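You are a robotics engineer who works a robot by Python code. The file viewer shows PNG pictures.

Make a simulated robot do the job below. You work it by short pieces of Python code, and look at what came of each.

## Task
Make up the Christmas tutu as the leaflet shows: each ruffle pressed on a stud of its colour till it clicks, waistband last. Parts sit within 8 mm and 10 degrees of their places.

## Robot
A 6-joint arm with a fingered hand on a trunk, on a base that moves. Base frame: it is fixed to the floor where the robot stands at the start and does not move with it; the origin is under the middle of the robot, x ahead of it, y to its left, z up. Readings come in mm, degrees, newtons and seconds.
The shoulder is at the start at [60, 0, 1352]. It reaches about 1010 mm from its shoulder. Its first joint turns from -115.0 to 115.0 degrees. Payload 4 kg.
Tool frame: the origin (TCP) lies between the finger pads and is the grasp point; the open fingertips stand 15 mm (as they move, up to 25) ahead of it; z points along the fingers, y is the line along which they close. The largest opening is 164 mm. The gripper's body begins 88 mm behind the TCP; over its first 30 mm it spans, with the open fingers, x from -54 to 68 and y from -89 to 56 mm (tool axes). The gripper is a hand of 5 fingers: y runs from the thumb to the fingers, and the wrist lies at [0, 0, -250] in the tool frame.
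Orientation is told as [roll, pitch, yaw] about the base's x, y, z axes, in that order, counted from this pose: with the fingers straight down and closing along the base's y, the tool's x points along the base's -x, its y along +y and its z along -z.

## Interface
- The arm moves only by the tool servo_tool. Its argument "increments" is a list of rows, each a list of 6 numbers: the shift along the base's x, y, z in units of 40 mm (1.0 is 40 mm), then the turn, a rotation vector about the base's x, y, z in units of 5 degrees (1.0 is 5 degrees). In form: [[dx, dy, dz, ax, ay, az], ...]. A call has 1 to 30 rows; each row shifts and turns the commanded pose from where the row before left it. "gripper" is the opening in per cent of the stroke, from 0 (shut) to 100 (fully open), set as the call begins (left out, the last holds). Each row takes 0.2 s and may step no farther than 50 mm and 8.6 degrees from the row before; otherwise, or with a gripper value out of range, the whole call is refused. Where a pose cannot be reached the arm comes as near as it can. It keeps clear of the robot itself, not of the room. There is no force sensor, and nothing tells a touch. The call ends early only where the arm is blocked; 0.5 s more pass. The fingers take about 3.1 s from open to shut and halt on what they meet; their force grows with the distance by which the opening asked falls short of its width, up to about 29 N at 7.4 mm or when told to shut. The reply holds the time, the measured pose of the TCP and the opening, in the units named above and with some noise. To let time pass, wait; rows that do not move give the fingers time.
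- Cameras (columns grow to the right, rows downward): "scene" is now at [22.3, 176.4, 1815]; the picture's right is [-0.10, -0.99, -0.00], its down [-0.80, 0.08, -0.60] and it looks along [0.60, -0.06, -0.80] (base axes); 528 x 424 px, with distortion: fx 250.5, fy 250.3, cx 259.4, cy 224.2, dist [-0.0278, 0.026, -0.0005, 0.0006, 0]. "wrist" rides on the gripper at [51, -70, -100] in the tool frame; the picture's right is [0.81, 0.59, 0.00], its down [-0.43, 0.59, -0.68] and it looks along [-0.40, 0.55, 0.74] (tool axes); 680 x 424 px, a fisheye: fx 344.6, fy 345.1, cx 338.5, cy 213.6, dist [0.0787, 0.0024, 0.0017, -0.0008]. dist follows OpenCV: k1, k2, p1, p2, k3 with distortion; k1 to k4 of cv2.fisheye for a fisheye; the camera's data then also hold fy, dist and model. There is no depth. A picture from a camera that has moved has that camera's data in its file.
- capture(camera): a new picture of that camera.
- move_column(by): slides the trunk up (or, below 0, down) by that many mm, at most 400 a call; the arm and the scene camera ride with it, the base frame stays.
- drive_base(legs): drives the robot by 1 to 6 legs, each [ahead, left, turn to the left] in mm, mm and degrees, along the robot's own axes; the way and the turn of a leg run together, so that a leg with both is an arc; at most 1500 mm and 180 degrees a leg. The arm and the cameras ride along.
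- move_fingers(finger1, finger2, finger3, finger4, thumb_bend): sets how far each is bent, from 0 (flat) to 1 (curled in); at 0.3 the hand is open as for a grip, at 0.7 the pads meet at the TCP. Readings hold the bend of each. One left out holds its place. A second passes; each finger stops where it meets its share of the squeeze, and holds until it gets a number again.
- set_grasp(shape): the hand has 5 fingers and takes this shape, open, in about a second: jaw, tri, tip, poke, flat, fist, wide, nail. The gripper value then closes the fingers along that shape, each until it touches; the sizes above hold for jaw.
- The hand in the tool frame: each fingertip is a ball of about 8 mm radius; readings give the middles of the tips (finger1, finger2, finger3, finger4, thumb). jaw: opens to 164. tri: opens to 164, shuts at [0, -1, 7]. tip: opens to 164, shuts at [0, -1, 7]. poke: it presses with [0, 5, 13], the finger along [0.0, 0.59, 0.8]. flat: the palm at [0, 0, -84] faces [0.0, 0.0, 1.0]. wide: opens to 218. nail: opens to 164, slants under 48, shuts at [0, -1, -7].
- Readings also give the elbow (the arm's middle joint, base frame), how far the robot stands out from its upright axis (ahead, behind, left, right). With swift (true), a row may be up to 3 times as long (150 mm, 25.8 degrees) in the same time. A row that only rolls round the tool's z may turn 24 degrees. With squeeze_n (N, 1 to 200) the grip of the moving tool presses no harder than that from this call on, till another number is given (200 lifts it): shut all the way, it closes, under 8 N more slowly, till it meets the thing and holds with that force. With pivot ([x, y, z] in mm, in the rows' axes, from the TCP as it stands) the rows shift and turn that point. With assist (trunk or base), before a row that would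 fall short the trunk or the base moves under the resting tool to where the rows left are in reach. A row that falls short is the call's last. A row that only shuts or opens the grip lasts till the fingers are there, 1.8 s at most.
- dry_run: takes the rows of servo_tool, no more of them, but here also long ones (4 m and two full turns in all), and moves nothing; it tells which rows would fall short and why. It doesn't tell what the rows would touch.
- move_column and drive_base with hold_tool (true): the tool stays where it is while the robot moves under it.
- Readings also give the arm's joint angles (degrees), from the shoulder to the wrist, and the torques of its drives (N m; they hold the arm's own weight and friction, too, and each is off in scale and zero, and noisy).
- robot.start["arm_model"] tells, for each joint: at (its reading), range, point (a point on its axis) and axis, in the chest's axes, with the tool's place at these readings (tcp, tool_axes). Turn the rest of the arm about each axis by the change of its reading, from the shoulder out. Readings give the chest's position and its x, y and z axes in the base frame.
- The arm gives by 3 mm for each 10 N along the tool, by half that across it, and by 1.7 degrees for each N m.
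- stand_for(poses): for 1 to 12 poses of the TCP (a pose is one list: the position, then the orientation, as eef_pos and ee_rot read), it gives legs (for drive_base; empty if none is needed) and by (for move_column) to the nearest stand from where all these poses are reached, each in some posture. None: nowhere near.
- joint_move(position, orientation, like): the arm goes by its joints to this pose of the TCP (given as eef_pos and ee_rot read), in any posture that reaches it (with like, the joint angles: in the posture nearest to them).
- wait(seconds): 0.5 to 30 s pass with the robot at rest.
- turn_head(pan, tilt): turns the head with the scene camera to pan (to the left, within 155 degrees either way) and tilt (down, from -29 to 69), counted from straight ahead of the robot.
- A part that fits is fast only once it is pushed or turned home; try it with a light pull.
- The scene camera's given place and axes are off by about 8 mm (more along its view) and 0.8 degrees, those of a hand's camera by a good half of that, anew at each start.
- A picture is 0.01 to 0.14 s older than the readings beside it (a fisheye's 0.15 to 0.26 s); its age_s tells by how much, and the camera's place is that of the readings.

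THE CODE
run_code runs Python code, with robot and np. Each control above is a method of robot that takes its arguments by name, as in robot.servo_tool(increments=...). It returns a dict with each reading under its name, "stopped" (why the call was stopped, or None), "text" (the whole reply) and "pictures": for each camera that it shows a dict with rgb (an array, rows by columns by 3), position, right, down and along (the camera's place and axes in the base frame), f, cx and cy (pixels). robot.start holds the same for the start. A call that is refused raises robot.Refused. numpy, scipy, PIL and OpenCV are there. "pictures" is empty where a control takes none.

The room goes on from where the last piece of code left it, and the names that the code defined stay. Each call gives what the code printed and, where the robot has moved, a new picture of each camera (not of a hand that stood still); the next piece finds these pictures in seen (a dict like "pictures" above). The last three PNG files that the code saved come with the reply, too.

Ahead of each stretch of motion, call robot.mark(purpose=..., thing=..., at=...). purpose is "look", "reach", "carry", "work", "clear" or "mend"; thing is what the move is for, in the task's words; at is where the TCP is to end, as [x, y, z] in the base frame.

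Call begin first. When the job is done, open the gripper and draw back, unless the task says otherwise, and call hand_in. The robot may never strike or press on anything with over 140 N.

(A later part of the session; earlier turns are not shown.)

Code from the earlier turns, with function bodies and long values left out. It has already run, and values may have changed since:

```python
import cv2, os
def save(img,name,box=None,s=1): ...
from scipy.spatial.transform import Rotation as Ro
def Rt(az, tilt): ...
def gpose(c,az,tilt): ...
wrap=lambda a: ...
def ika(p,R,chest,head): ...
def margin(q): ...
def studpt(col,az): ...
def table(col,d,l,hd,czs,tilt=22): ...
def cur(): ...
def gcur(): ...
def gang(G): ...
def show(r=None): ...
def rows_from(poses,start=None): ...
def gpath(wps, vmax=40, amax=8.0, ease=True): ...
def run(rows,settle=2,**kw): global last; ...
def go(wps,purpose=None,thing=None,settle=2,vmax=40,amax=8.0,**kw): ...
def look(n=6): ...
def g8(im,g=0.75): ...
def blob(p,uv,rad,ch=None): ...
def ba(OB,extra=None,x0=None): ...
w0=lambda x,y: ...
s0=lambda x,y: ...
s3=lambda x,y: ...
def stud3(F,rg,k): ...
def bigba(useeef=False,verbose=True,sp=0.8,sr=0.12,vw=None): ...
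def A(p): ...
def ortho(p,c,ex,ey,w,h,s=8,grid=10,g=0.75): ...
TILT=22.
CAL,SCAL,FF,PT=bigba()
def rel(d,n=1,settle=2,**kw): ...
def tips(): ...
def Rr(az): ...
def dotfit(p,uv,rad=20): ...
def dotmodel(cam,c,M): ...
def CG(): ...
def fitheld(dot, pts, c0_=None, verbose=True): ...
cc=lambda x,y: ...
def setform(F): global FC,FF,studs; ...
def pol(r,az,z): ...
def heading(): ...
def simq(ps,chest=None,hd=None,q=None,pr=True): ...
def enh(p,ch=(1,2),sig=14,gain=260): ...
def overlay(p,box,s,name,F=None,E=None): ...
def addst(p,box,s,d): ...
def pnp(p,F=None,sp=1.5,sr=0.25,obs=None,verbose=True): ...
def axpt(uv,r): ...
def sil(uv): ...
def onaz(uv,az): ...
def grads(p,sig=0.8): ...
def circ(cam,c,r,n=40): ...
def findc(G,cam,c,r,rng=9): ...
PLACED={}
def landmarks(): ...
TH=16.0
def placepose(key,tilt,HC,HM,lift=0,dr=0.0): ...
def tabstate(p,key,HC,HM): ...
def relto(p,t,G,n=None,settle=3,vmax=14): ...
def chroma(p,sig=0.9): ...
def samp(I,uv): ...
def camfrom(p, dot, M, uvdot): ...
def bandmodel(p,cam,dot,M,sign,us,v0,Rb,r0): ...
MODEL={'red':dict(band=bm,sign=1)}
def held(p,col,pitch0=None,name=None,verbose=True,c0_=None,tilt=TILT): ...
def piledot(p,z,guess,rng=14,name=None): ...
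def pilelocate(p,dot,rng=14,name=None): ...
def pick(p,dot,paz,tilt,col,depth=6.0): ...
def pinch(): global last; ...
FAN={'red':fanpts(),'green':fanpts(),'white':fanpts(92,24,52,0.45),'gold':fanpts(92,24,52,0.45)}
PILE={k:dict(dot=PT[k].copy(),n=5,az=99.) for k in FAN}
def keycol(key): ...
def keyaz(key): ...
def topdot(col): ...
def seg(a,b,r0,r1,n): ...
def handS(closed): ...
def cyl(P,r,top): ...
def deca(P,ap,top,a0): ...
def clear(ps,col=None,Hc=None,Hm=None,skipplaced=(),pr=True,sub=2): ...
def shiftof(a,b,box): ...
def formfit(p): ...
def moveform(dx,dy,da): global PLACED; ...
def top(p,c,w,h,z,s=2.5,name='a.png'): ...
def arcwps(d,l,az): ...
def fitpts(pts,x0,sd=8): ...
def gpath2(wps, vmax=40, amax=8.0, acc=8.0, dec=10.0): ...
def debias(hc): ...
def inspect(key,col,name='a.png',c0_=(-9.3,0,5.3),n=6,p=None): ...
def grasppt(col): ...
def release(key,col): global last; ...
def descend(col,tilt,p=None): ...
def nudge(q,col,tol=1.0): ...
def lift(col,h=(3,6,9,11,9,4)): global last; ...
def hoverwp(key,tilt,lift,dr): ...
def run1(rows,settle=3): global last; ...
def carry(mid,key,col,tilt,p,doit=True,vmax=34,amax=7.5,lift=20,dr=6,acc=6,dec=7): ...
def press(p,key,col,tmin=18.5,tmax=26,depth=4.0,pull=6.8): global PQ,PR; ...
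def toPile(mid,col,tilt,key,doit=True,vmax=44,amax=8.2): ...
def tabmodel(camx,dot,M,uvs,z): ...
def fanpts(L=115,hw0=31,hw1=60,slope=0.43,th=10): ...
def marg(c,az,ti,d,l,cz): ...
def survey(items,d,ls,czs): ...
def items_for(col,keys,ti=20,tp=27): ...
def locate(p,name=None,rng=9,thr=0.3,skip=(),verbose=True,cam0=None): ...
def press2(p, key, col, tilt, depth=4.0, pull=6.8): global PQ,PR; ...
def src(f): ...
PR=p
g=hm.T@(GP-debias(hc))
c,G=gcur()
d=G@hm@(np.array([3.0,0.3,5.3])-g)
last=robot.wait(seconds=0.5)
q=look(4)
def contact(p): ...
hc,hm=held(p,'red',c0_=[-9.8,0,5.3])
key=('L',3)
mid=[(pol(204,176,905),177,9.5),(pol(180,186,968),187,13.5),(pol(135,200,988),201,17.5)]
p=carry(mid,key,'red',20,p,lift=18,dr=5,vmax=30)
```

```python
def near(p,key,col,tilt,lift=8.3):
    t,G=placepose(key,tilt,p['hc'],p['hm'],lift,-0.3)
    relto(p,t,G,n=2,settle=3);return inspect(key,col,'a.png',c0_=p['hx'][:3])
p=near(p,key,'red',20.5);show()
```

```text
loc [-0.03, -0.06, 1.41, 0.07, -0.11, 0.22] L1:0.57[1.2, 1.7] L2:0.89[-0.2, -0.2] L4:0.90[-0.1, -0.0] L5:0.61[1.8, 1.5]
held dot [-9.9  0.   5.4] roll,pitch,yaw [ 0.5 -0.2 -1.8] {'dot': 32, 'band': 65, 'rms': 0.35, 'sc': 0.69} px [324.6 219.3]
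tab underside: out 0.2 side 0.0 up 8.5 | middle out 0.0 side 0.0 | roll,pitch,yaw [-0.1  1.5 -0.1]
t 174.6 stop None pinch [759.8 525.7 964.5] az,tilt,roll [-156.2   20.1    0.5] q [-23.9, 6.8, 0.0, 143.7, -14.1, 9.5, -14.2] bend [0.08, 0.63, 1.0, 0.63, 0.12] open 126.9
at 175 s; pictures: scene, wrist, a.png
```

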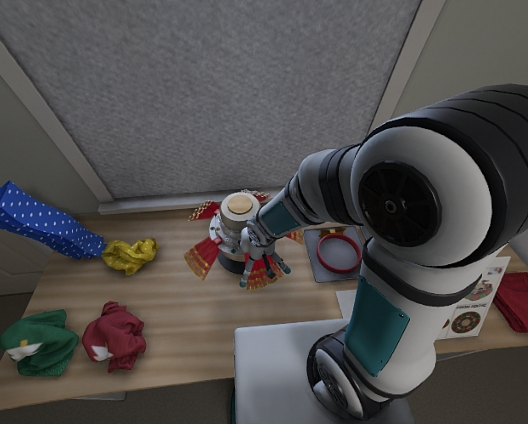

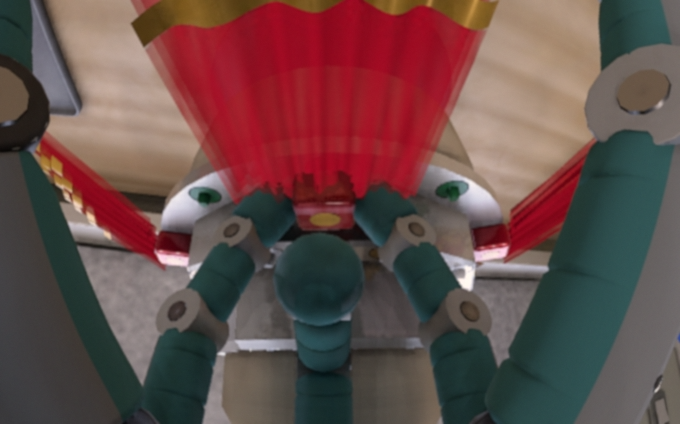

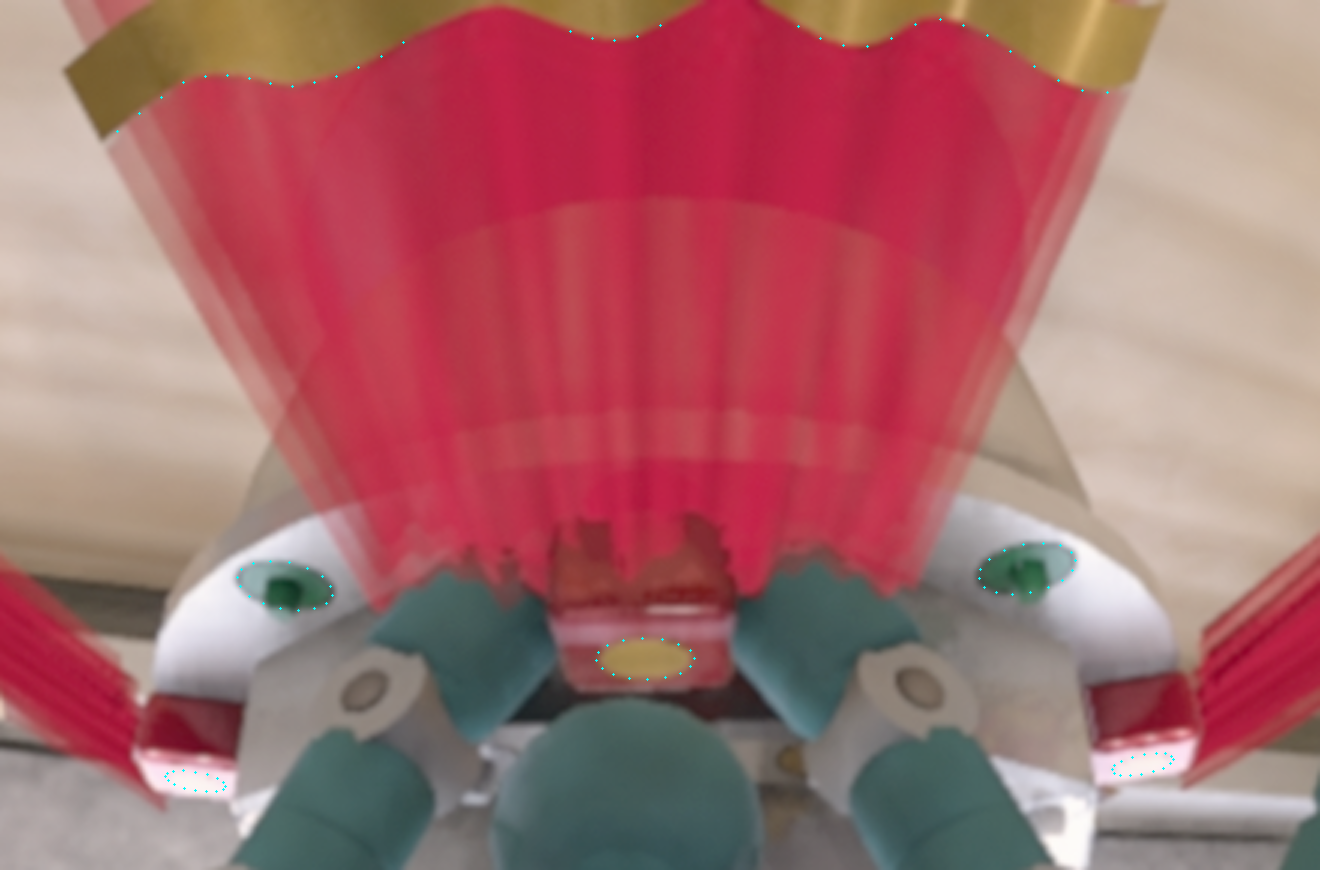

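```python
ok=press2(p,key,'red',20);print(ok);show()
```

```text
loc [0.19, -0.08, 1.43, 0.06, -0.03, 0.12] L1:0.56[-0.1, 1.3] L2:0.87[0.0, -0.2] L4:0.89[-0.1, -0.0] L5:0.64[2.1, 1.7]
held dot [-10.4  -0.1   4.7] roll,pitch,yaw [ 0.2 -0.9 -1.9] {'dot': 32, 'band': 65, 'rms': 0.36, 'sc': 0.65} px [324.2 221.3]
tab underside: out -0.3 side -0.0 up -0.1 | middle out -0.4 side -0.1 | roll,pitch,yaw [-0.4  0.4 -0.3]
pressed: hand sank 9.4 of 12.5 dtorque [-0.2  2.5 -0.1  2.   0.1  0.4  0. ]
loc [0.4, 0.15, 2.23, 0.1, 0.01, 0.13] L1:0.55[0.8, 1.3] L2:0.89[-0.2, -0.3] L4:0.89[0.2, 0.0] L5:0.60[-1.6, 1.5]
held dot [-9.1  0.3  6.6] roll,pitch,yaw [-0.2 -1.1 -2.1] {'dot': 32, 'band': 64, 'rms': 0.38, 'sc': 0.67} px [325.3 215.7]
tab underside: out -0.6 side 0.2 up -0.1 | middle out -0.7 side 0.1 | roll,pitch,yaw [-0.7  0.5 -0.5]
pulled 6.8: hand rose 2.2, tab rose -0.1 dtorque [-0.4 -1.2 -0.2 -1.1 -0.1 -0.4  0.1]
True
t 177.4 stop None pinch [762.2 527.3 957.7] az,tilt,roll [-156.3   20.4    0.4] q [-23.8, 8.1, 0.0, 143.8, -16.6, 8.1, -11.7] bend [0.08, 0.63, 1.0, 0.63, 0.12] open 126.9
at 177 s; pictures: scene, wrist, b.png
```

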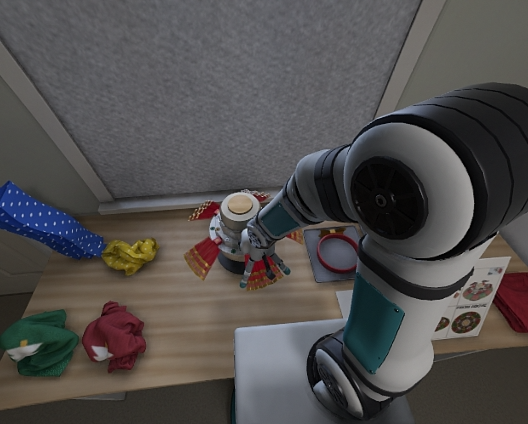

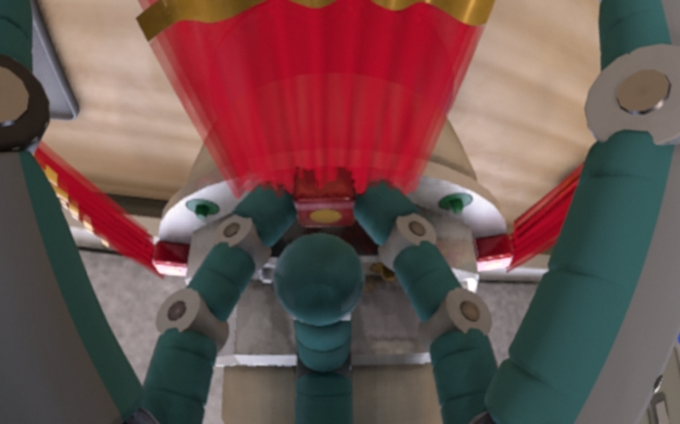

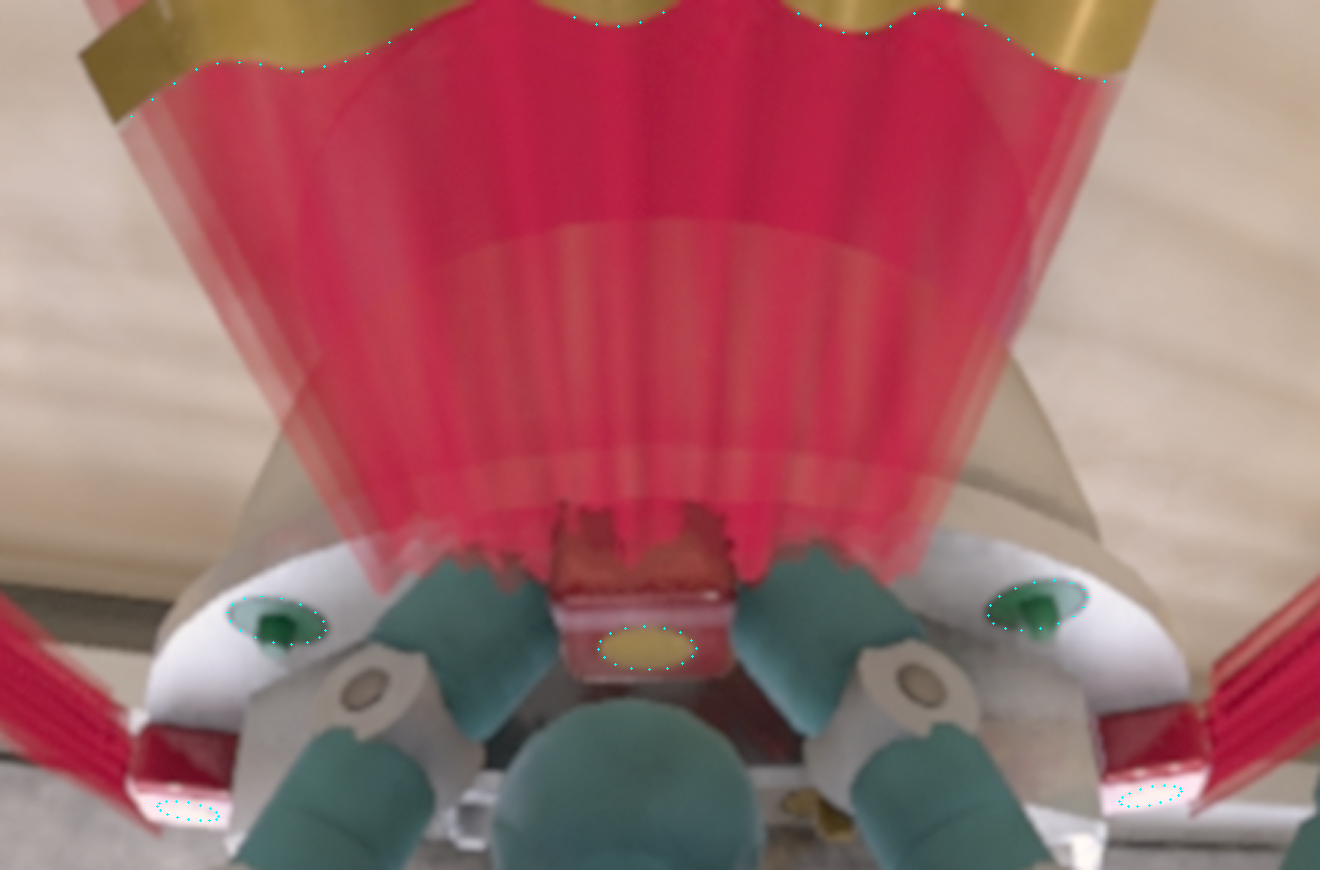

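```python
print(PILE,list(FAN))
az=keyaz(key)
mid=[(pol(126,az+20,1018),az-6,18),((860,300,1035),170,20),((950,90,1020),130,24),((1012,-30,975),105,26.5)]
PLACED[key]=stud3(FF,*key)+[0,0,TH-0.5]
toPile(mid,'green',27,key,doit=False)
release(key,'red')
ps=toPile(mid,'green',27,key)
p=look(6);s,sh=pilelocate(p,topdot('green'));save(cv2.resize(g8(p['rgb'],0.65),None,fx=2,fy=2,interpolation=cv2.INTER_CUBIC),'a.png')
```

```text
{'red': {'dot': array([876.7, -72.3, 918.1]), 'n': 0, 'az': 99.0}, 'green': {'dot': array([1024. ,  -52.7,  918.1]), 'n': 5, 'az': 99.0}, 'white': {'dot': array([ 896.4, -226. ,  918.1]), 'n': 5, 'az': 99.0}, 'gold': {'dot': array([1047.5, -202.5,  918.1]), 'n': 5, 'az': 99.0}} ['red', 'green', 'white', 'gold']
rows 20 min [-24.   -3.9  75.5 -34.4   9.4 -28.6] max [ 30.9  51.7 143.5  -3.5  43.2  45.7] end [ 30.9  51.7  75.5 -34.4  43.2  45.7] margin 3.5 maxstep [6.1 6.8 8.7 6.7 6.4 8.2]
clear: hand/piles 20@20.0 hand/form 3@0.5 of 20
rows 20 min [-24.2  -3.7  75.5 -34.4   9.5 -28.6] max [ 30.9  51.8 143.6  -3.5  43.3  45.8] end [ 30.9  51.8  75.5 -34.4  43.3  45.8] margin 3.4 maxstep [6.1 6.8 8.7 6.8 6.3 8.3]
clear: hand/piles 20@20.0 hand/form 4@0.5 of 20
t 184.0 stop None pinch [1022.9  -51.   942.4] az,tilt,roll [99.1 27.1  0.4] q [30.9, 50.5, 0.0, 77.2, -34.8, 42.4, 46.4] bend [0.08, 0.6, 1.0, 0.6, 0.12] open 126.9
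pile dot score 0.86 px [320.5 157.8] shift [ 2.3 -0.   0.5]
at 184 s; pictures: scene, wrist, a.png
```

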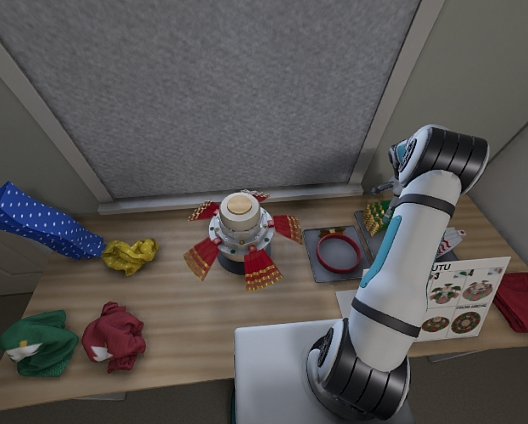

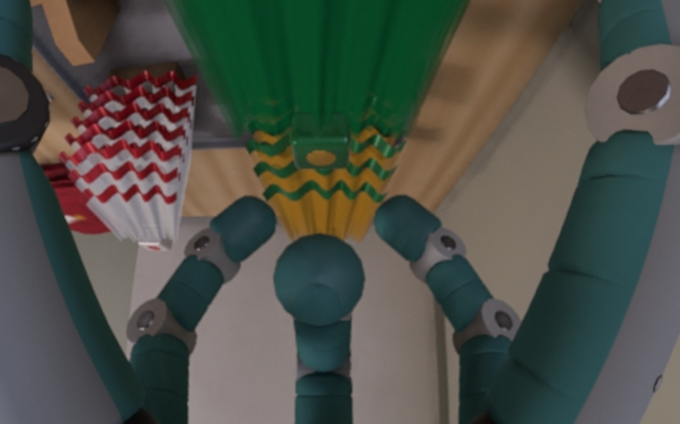

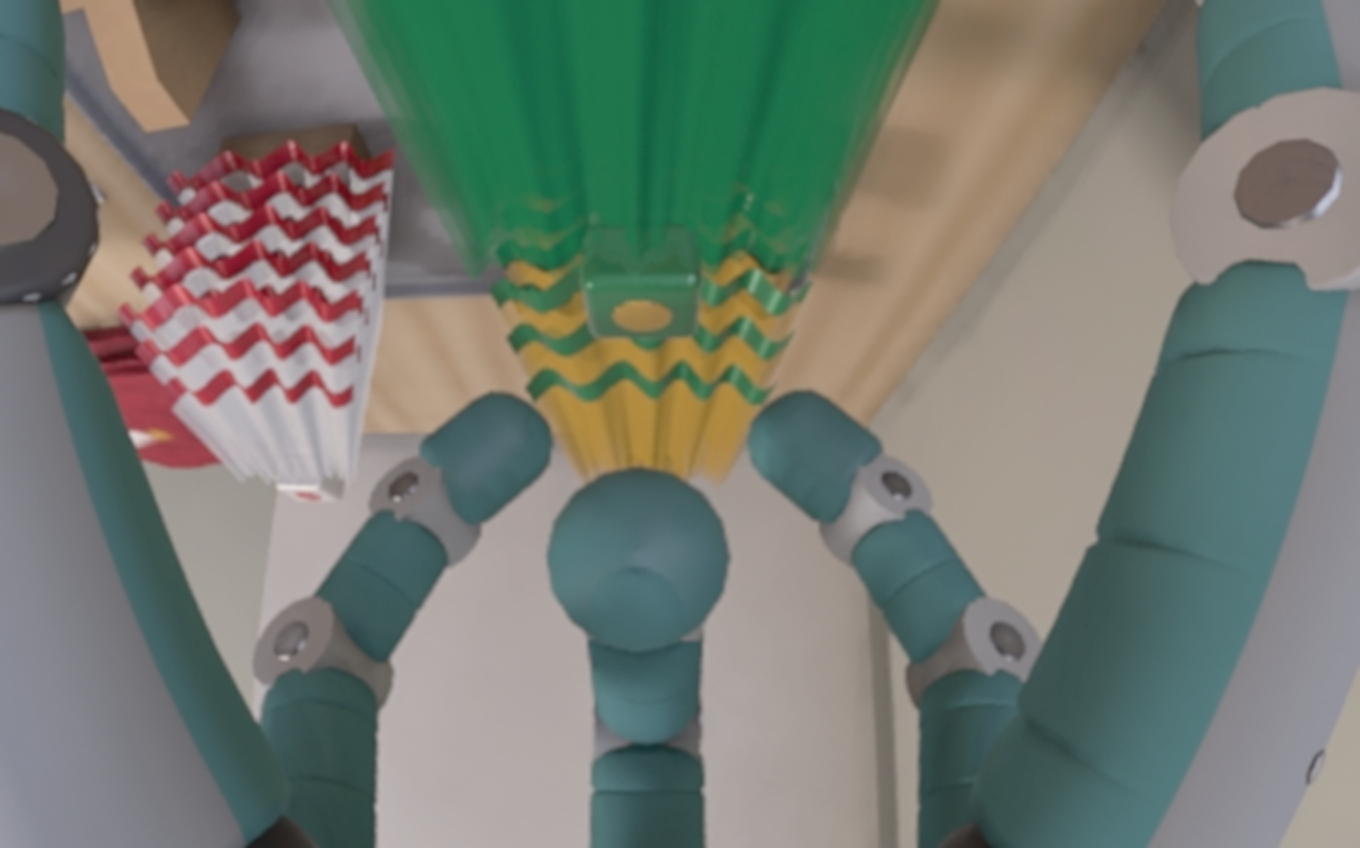

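```python
MODEL['green']={'band':MODEL['red']['band'],'sign':-1}
def fitpic(q,name='a.png'):
    im=cv2.resize(g8(q['rgb'],0.65)[0:290,110:550],None,fx=3,fy=3,interpolation=cv2.INTER_CUBIC)
    for u in q['hp'][::2]: cv2.circle(im,tuple(int(round(v)) for v in (u-[110,0]+.5)*3-.5),1,(0,255,255),-1)
    save(im,name)
PG0=p
q=descend('green',27,p);fitpic(q);show()
```

```text
pile dot score 0.86 px [320.5 157.8] shift [ 2.3 -0.   0.5]
held dot [-11.1   0.4   1.9] roll,pitch,yaw [-0.8  4.  -0.1] {'dot': 32, 'band': 66, 'rms': 0.77, 'sc': 0.71} px [325.3 227.6]
pinch point on the tab: out 1.3 side -0.1 down 6.6
t 185.4 stop None pinch [1020.3  -49.2  912. ] az,tilt,roll [99.  27.  -0.3] q [30.8, 53.4, 0.0, 76.7, -36.4, 41.0, 48.4] bend [0.08, 0.6, 1.0, 0.6, 0.12] open 126.9
at 185 s; pictures: scene, wrist, a.png
```

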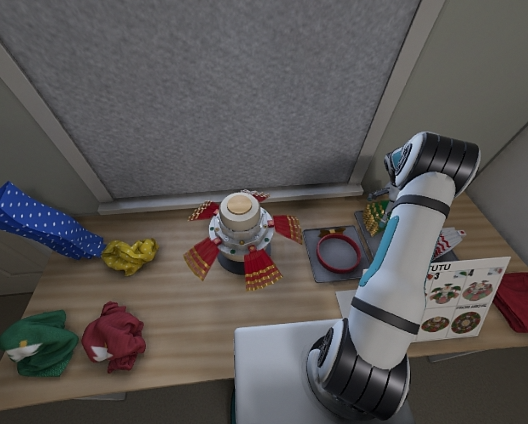

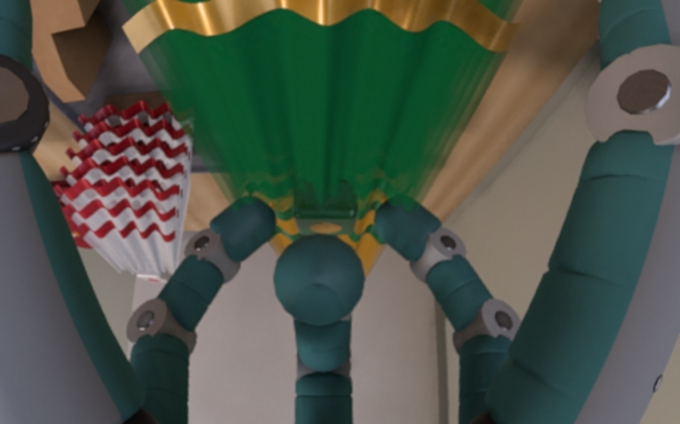

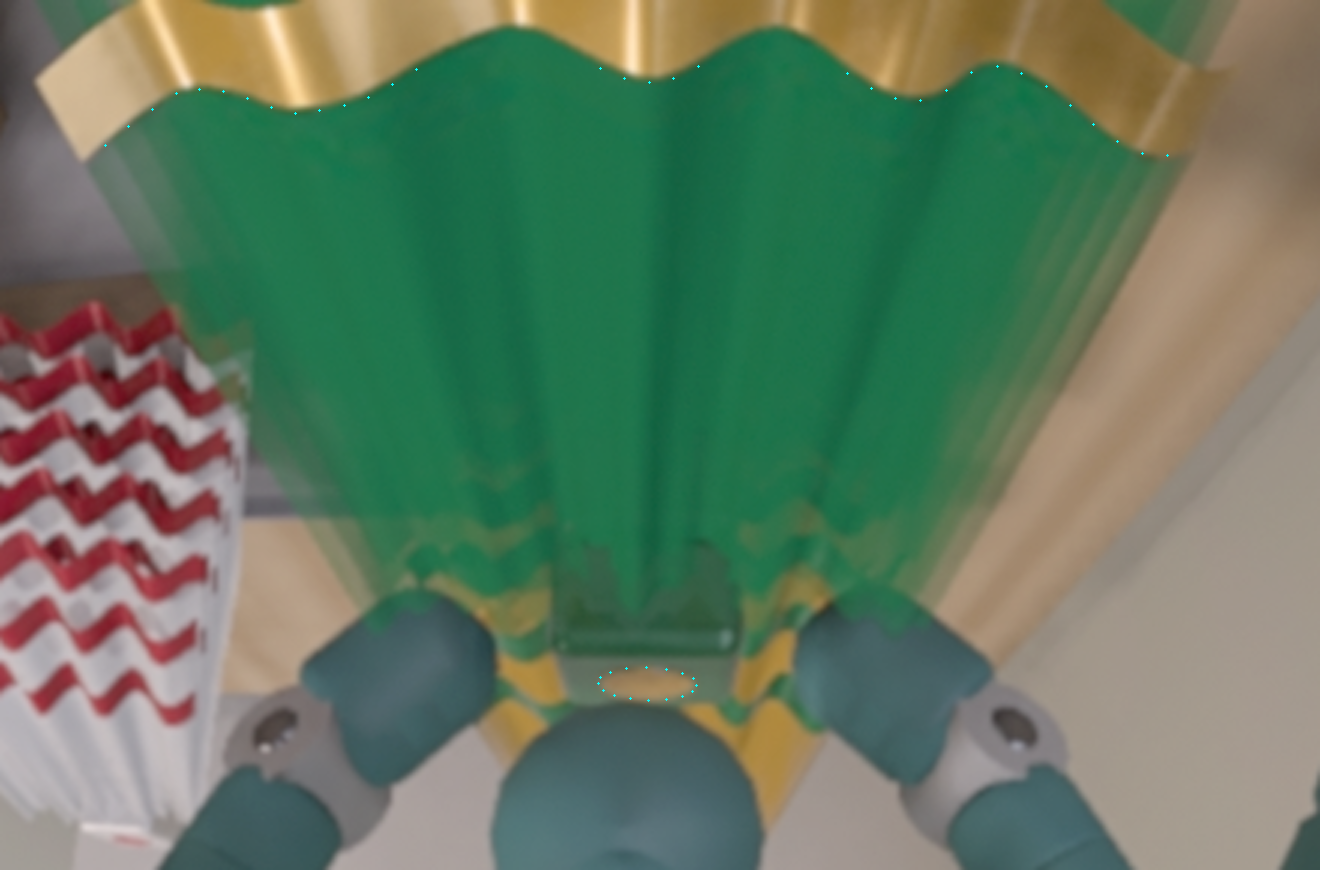

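```python
def contact(p):
    x=p['hx'];M=Rt(0,TILT).T@Rr(0)@Ro.from_rotvec(np.radians(x[3:])).as_matrix()
    k=M.T@(np.array([-4.8,0,11.3])-x[:3]);print('fingertip middles on the tab: out %.1f side %.1f down %.1f; level at tilt %.1f'%(*k,TILT+x[4]));return k
nudge(q,'green')
p=lift('green');contact(p);fitpic(p);show()
```

```text
pinch [[-4.6, 17.1, 10.7], [-5.9, -18.3, 10.7]] [0.08, 0.63, 1.0, 0.63, 0.12]
held dot [-10.2   0.2   7.4] roll,pitch,yaw [-0.3 -0.3 -0.5] {'dot': 32, 'band': 66, 'rms': 0.35, 'sc': 0.76} px [325.2 216.4]
fingertip middles on the tab: out 3.5 side -0.2 down 5.6; level at tilt 21.7
t 189.6 stop None pinch [1021.5  -47.1  955.2] az,tilt,roll [99.1 27.1 -0.3] q [30.7, 49.1, 0.0, 77.5, -34.2, 43.9, 45.5] bend [0.08, 0.63, 1.0, 0.63, 0.12] open 126.9
at 190 s; pictures: scene, wrist, a.png
```

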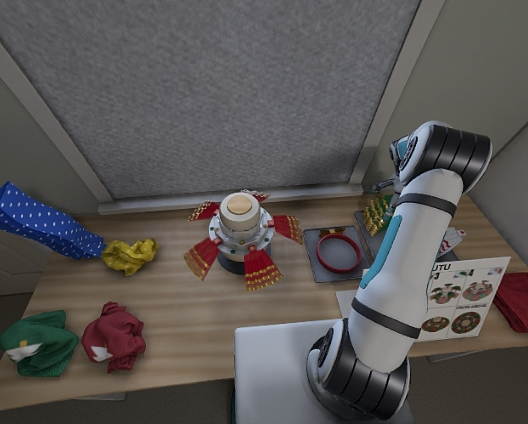

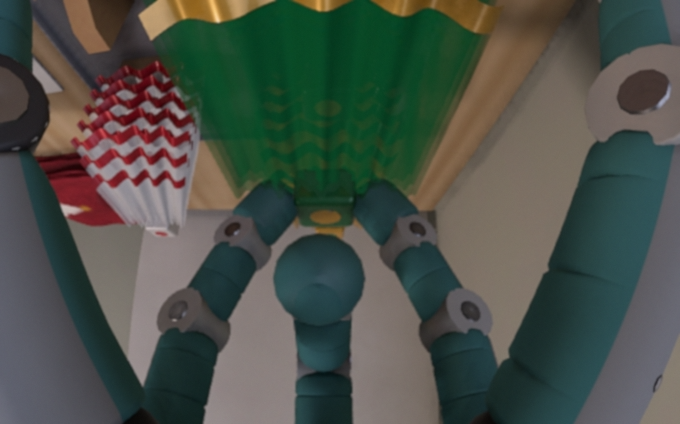

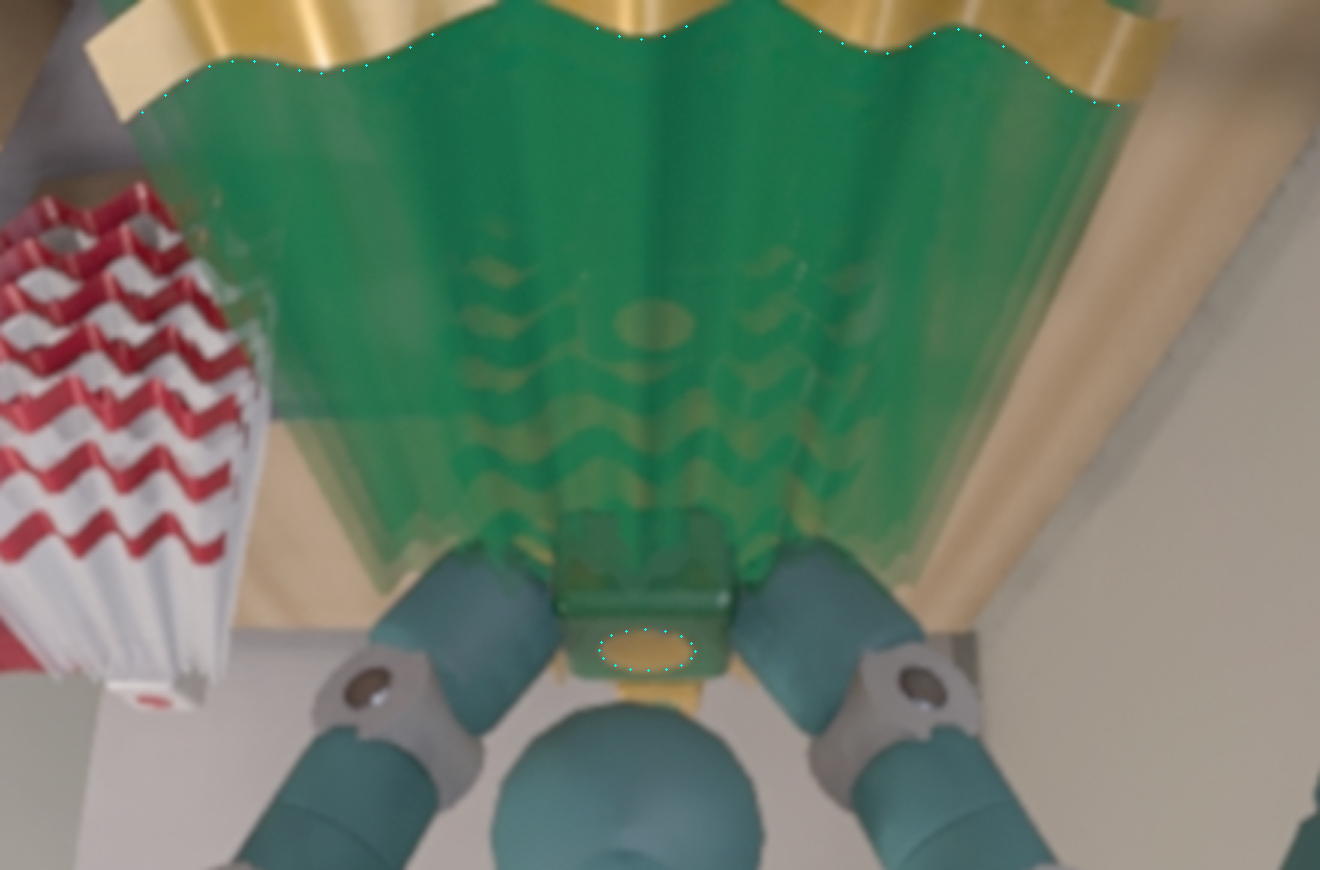

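```python
key=('L',0);print(keyaz(key),hoverwp(key,20,18,5))
mid=[((1003,50,1025),99,25),((935,280,1118),99,22),((880,500,1135),98,21),(pol(100,98,1118),97.4,20.5),(pol(128,97.4,1050),97.4,20.5)]
carry(mid,key,'green',20.5,p,doit=False,lift=18,dr=5,vmax=36)
h=hoverwp(key,20.5,18,5);ps=gpath2(mid+[h],vmax=36,amax=7.5,acc=6,dec=7);cl=clear(ps,'green',p['hc'],p['hm']);print(cl['ruffle/form'].round(0)[::2],cl['hand/form'].round(0)[::2],cl['ruffle/placed'].round(0)[::2])
```

```text
97.43650559773842 (array([843.8, 681.5, 974. ]), np.float64(97.43650559773842), 20)
rows 32 min [-40.3  15.7  77.2 -34.1  43.9  45.6] max [ 30.5  48.9 102.7 -15.6  82.1 102.1] end [-39.2  43.7  82.5 -16.7  68.2 102.1] margin -1.1 maxstep [3.9 3.7 4.5 0.9 3.2 3.3]
clear: hand/placed 20@32.0 hand/form 11@32.0 ruffle/placed 15@32.0 ruffle/piles 32@0.5 ruffle/form 7@32.0 of 32
PATH NOT OK
clear: hand/placed 20@32.0 hand/form 11@32.0 ruffle/placed 15@32.0 ruffle/piles 32@0.5 ruffle/form 7@32.0 of 32
[414. 409. 399. 384. 364. 338. 309. 280. 252. 225. 201. 178. 151. 122.  94.  60.  29.  19.  16.  18.  23.  31.  43.  51.  52.  46.  46.  39.  33.  18.  11.
   7.] [382. 378. 370. 359. 344. 327. 307. 281. 257. 235. 216. 192. 165. 135. 107.  81.  62.  52.  51.  53.  55.  59.  57.  55.  57.  55.  53.  52.  43.  27.  16.
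  12.] [308. 302. 292. 278. 259. 235. 209. 185. 165. 150. 141. 138. 133. 126. 116. 113. 116. 121. 122. 128. 125. 122. 121. 127. 135. 130. 109.  81.  56.  36.  23.
  17.]
at 190 s; pictures: none, as the robot has not moved
```

```python
mid=[((1000,50,1022),99,23),((930,280,1110),99,16),((872,500,1127),98,13),(pol(95,100,1108),97.4,13.5),(pol(124,97.4,1045),97.4,18)]
h=hoverwp(key,20.5,18,5);ps=gpath2(mid+[h],vmax=37,amax=7.5,acc=6,dec=7);Q=simq(ps);cl=clear(ps,'green',p['hc'],p['hm']);print(cl['ruffle/form'].round(0)[1::2],cl['hand/form'].round(0)[1::2],len(ps))
```

```text
rows 31 min [-39.6  13.8  77.8 -34.   43.9  45.4] max [ 30.5  48.9 104.1 -11.2  75.1 102.1] end [-39.2  43.7  82.5 -16.7  68.2 102.1] margin 5.9 maxstep [3.9 4.9 4.2 1.7 1.8 3.6]
clear: hand/placed 20@31.0 hand/form 11@31.0 ruffle/placed 15@31.0 ruffle/piles 32@0.5 ruffle/form 7@31.0 of 31
[413. 405. 391. 373. 350. 321. 289. 259. 231. 205. 182. 155. 125.  96.  61.  32.  24.  24.  26.  31.  38.  44.  41.  40.  39.  45.  33.  24.  12.   8.   7.] [381. 375. 365. 353. 337. 319. 292. 266. 243. 222. 199. 173. 143. 114.  89.  70.  61.  58.  57.  58.  51.  49.  45.  47.  48.  51.  43.  33.  20.  13.  11.] 31
at 190 s; pictures: none, as the robot has not moved
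```

```python
def leg1(wps,col,p,key,tilt,vmax=34,doit=True,mark=True):
    ps=gpath2(wps,vmax=vmax,amax=7.5,acc=6,dec=8);Q=simq(ps);cl=clear(ps,col,p['hc'],p['hm'])
    assert Q is not None and min(margin(x) for x in Q)>0.5 and min(v.min() for v in cl.values())>2.5 and len(ps)<=30
    if not doit: return
    if mark: robot.mark(purpose='carry',thing=f'{col} ruffle',at=[float(v) for v in gpose(*hoverwp(key,tilt,0,0))[0]])
    run1(rows_from(ps),2)
    q=look(3);hc,hm=held(q,col,c0_=p['hx'][:3]);q['hc'],q['hm']=debias(hc),hm;contact(q);return q
p1=leg1([mid[0],((935,260,1108),99,16.5)],'green',p,key,20.5)
if p1['hq']['band']>55 and abs(p1['hx'][4]-p['hx'][4])<4:
    p=carry([((895,420,1126),98.5,14)]+mid[2:],key,'green',20.5,p1,lift=18,dr=5,vmax=34);contact(p)
```

```text
rows 16 min [  6.1  17.1  77.8 -34.   43.9  45.4] max [ 30.5  48.9 102.3 -19.   60.1  56.5] end [  6.1  17.1 102.3 -19.   60.1  56.5] margin 20.9 maxstep [2.6 3.3 2.6 1.5 1.5 1.6]
clear: ruffle/piles 32@0.5 of 16
held dot [-10.1   0.3   7.2] roll,pitch,yaw [ 0.1 -1.4 -0.3] {'dot': 32, 'band': 66, 'rms': 0.48, 'sc': 0.79} px [325.3 216.6]
fingertip middles on the tab: out 3.5 side -0.2 down 5.7; level at tilt 20.6
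rows 22 min [-39.5  14.6  80.  -18.6  60.   56.7] max [  5.9  43.9 103.  -11.2  75.1 102. ] end [-39.   43.9  82.2 -16.8  68.3 102. ] margin 5.9 maxstep [3.5 4.5 4.  1.6 1.8 3.3]
clear: hand/placed 20@22.0 hand/form 11@22.0 ruffle/placed 15@22.0 ruffle/form 7@22.0 of 22
t 199.0 stop None pinch [843.5 681.4 974.2] az,tilt,roll [97.3 20.4  0.1] q [-39.1, 43.1, 0.0, 83.0, -16.9, 67.9, 102.2] bend [0.09, 0.63, 1.0, 0.63, 0.12] open 126.9
loc [2.0, -0.92, -0.13, -0.07, -0.05, 0.11] L0:0.73[-0.2, -0.4] L1:0.87[0.1, 0.3] L2:0.90[-0.0, -0.1] L8:0.88[0.3, -0.5] L9:0.82[-0.2, 0.5]
held dot [-10.1   0.4   7. ] roll,pitch,yaw [-0.6 -2.6 -0.6] {'dot': 32, 'band': 65, 'rms': 0.61, 'sc': 0.82} px [325.6 216.7]
tab underside: out 3.6 side 1.9 up 17.4 | middle out 3.8 side 1.7 | roll,pitch,yaw [-0.9 -1.2 -0.6]
fingertip middles on the tab: out 3.5 side -0.4 down 5.8; level at tilt 19.4
at 199 s; pictures: scene, wrist, a.png
```

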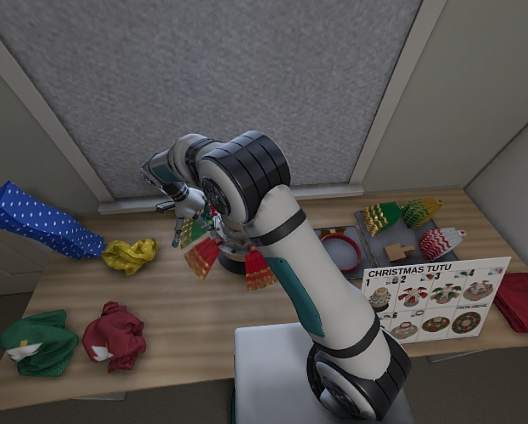

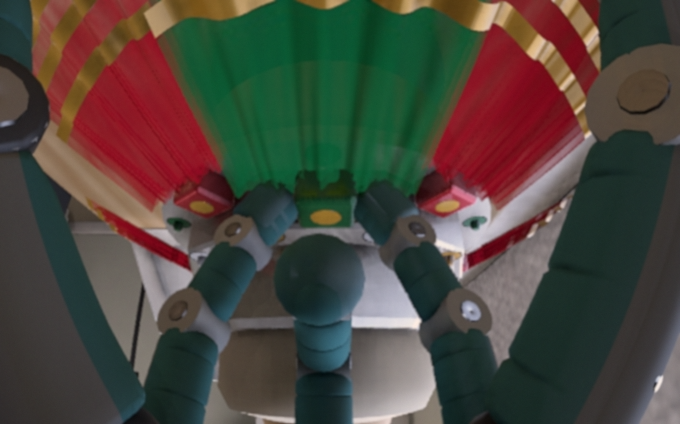

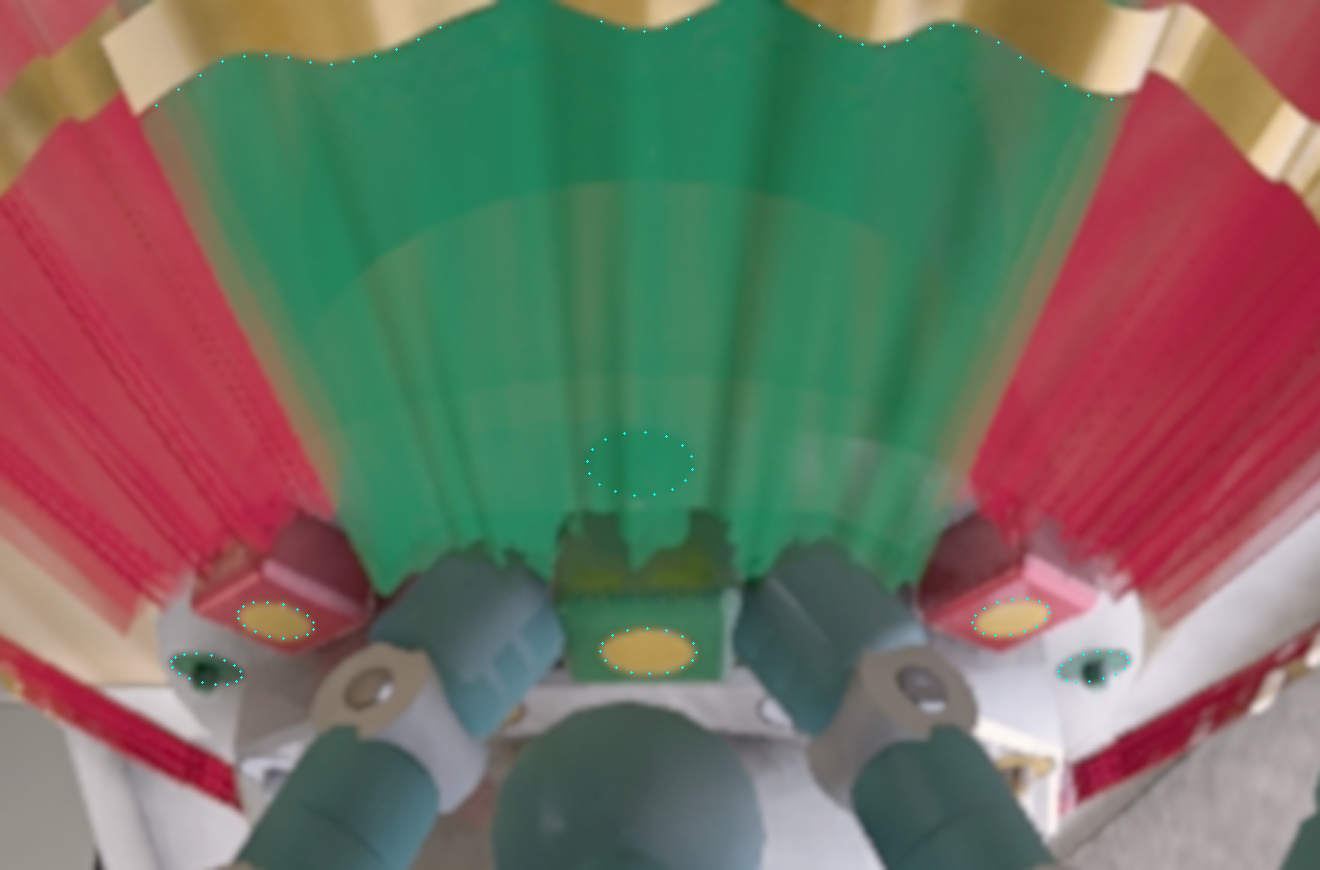

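```python
p=near(p,key,'green',19.3);show()
```

```text
loc [1.66, -0.88, 0.55, -0.14, -0.04, 0.14] L1:0.86[0.0, 0.4] L2:0.90[-0.0, -0.3] L8:0.87[0.3, -0.9] L9:0.83[-0.2, 0.1]
held dot [-10.1   0.4   7. ] roll,pitch,yaw [-0.3 -2.8 -0.5] {'dot': 32, 'band': 66, 'rms': 0.58, 'sc': 0.81} px [325.6 216.8]
tab underside: out -0.4 side -0.4 up 9.2 | middle out -0.4 side -0.3 | roll,pitch,yaw [ 0.7 -0.2 -0. ]
t 200.1 stop None pinch [842.1 676.6 966.6] az,tilt,roll [97.1 19.3 -1. ] q [-38.3, 43.3, 0.0, 83.7, -15.3, 66.9, 101.1] bend [0.09, 0.63, 1.0, 0.63, 0.12] open 126.9
at 200 s; pictures: scene, wrist, a.png
```

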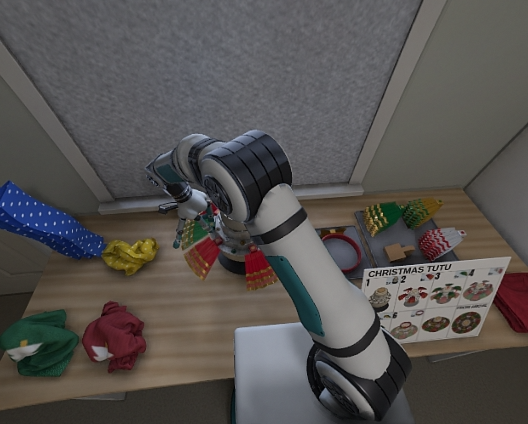

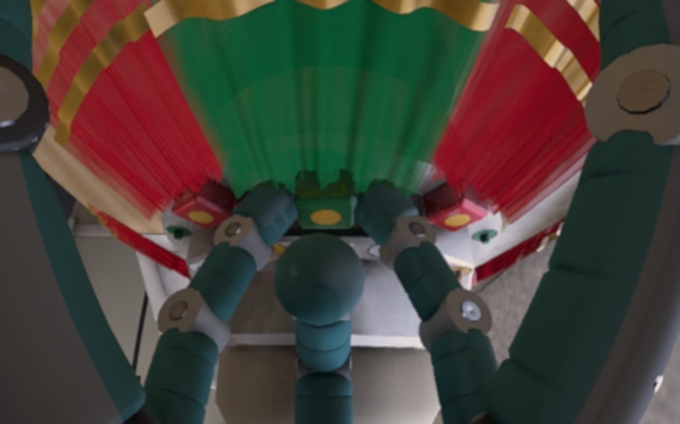

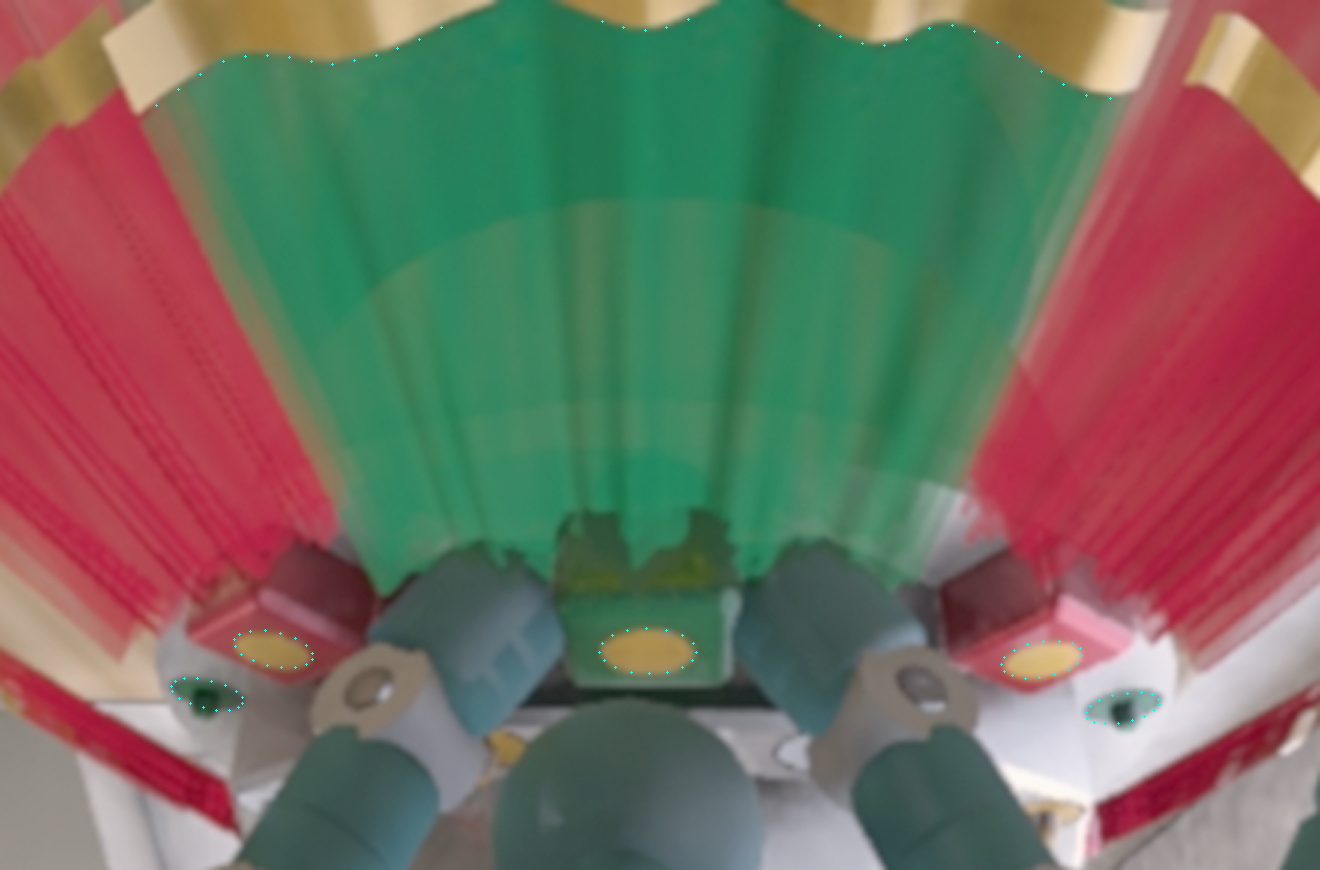

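```python
p['b']=p['b']+[0.3,0,0];p['m']=p['m']+[0.3,0,0]
ok=press2(p,key,'green',19.3);print(ok);show()
```

```text
loc [-0.77, 0.64, 0.59, -0.16, 0.01, 0.14] L1:0.83[0.0, 0.2] L2:0.88[-0.1, -0.1] L8:0.85[0.0, -0.5] L9:0.78[0.0, 0.1]
held dot [-10.6  -0.2   5.7] roll,pitch,yaw [-1.1 -2.4 -0.3] {'dot': 32, 'band': 66, 'rms': 0.51, 'sc': 0.81} px [324.  219.9]
tab underside: out -0.5 side 0.0 up -0.4 | middle out -0.5 side 0.0 | roll,pitch,yaw [-0.2  0.1  0.2]
pressed: hand sank 11.0 of 13.2 dtorque [ 1.1  2.2 -0.2  0.1  0.1 -0.5 -0. ]
loc [-0.95, -0.39, 1.05, -0.14, 0.04, 0.1] L1:0.84[0.2, 0.2] L2:0.89[-0.3, -0.2] L8:0.85[0.1, -0.6] L9:0.81[-0.0, 0.2]
held dot [-9.2  0.   7.6] roll,pitch,yaw [-1.1 -2.3 -0.3] {'dot': 32, 'band': 66, 'rms': 0.55, 'sc': 0.81} px [324.6 214.1]
tab underside: out -0.5 side 0.1 up -0.4 | middle out -0.5 side 0.1 | roll,pitch,yaw [-0.1  0.3  0.2]
pulled 6.8: hand rose 2.1, tab rose -0.1 dtorque [ 0.9 -3.7  0.  -2.  -0.2  0.3 -0.1]
True
t 202.9 stop None pinch [844.7 676.5 958. ] az,tilt,roll [97.  19.2 -1.1] q [-38.2, 44.0, 0.0, 83.9, -15.4, 66.0, 101.2] bend [0.09, 0.63, 1.0, 0.63, 0.12] open 126.9
at 203 s; pictures: scene, wrist, b.png
```

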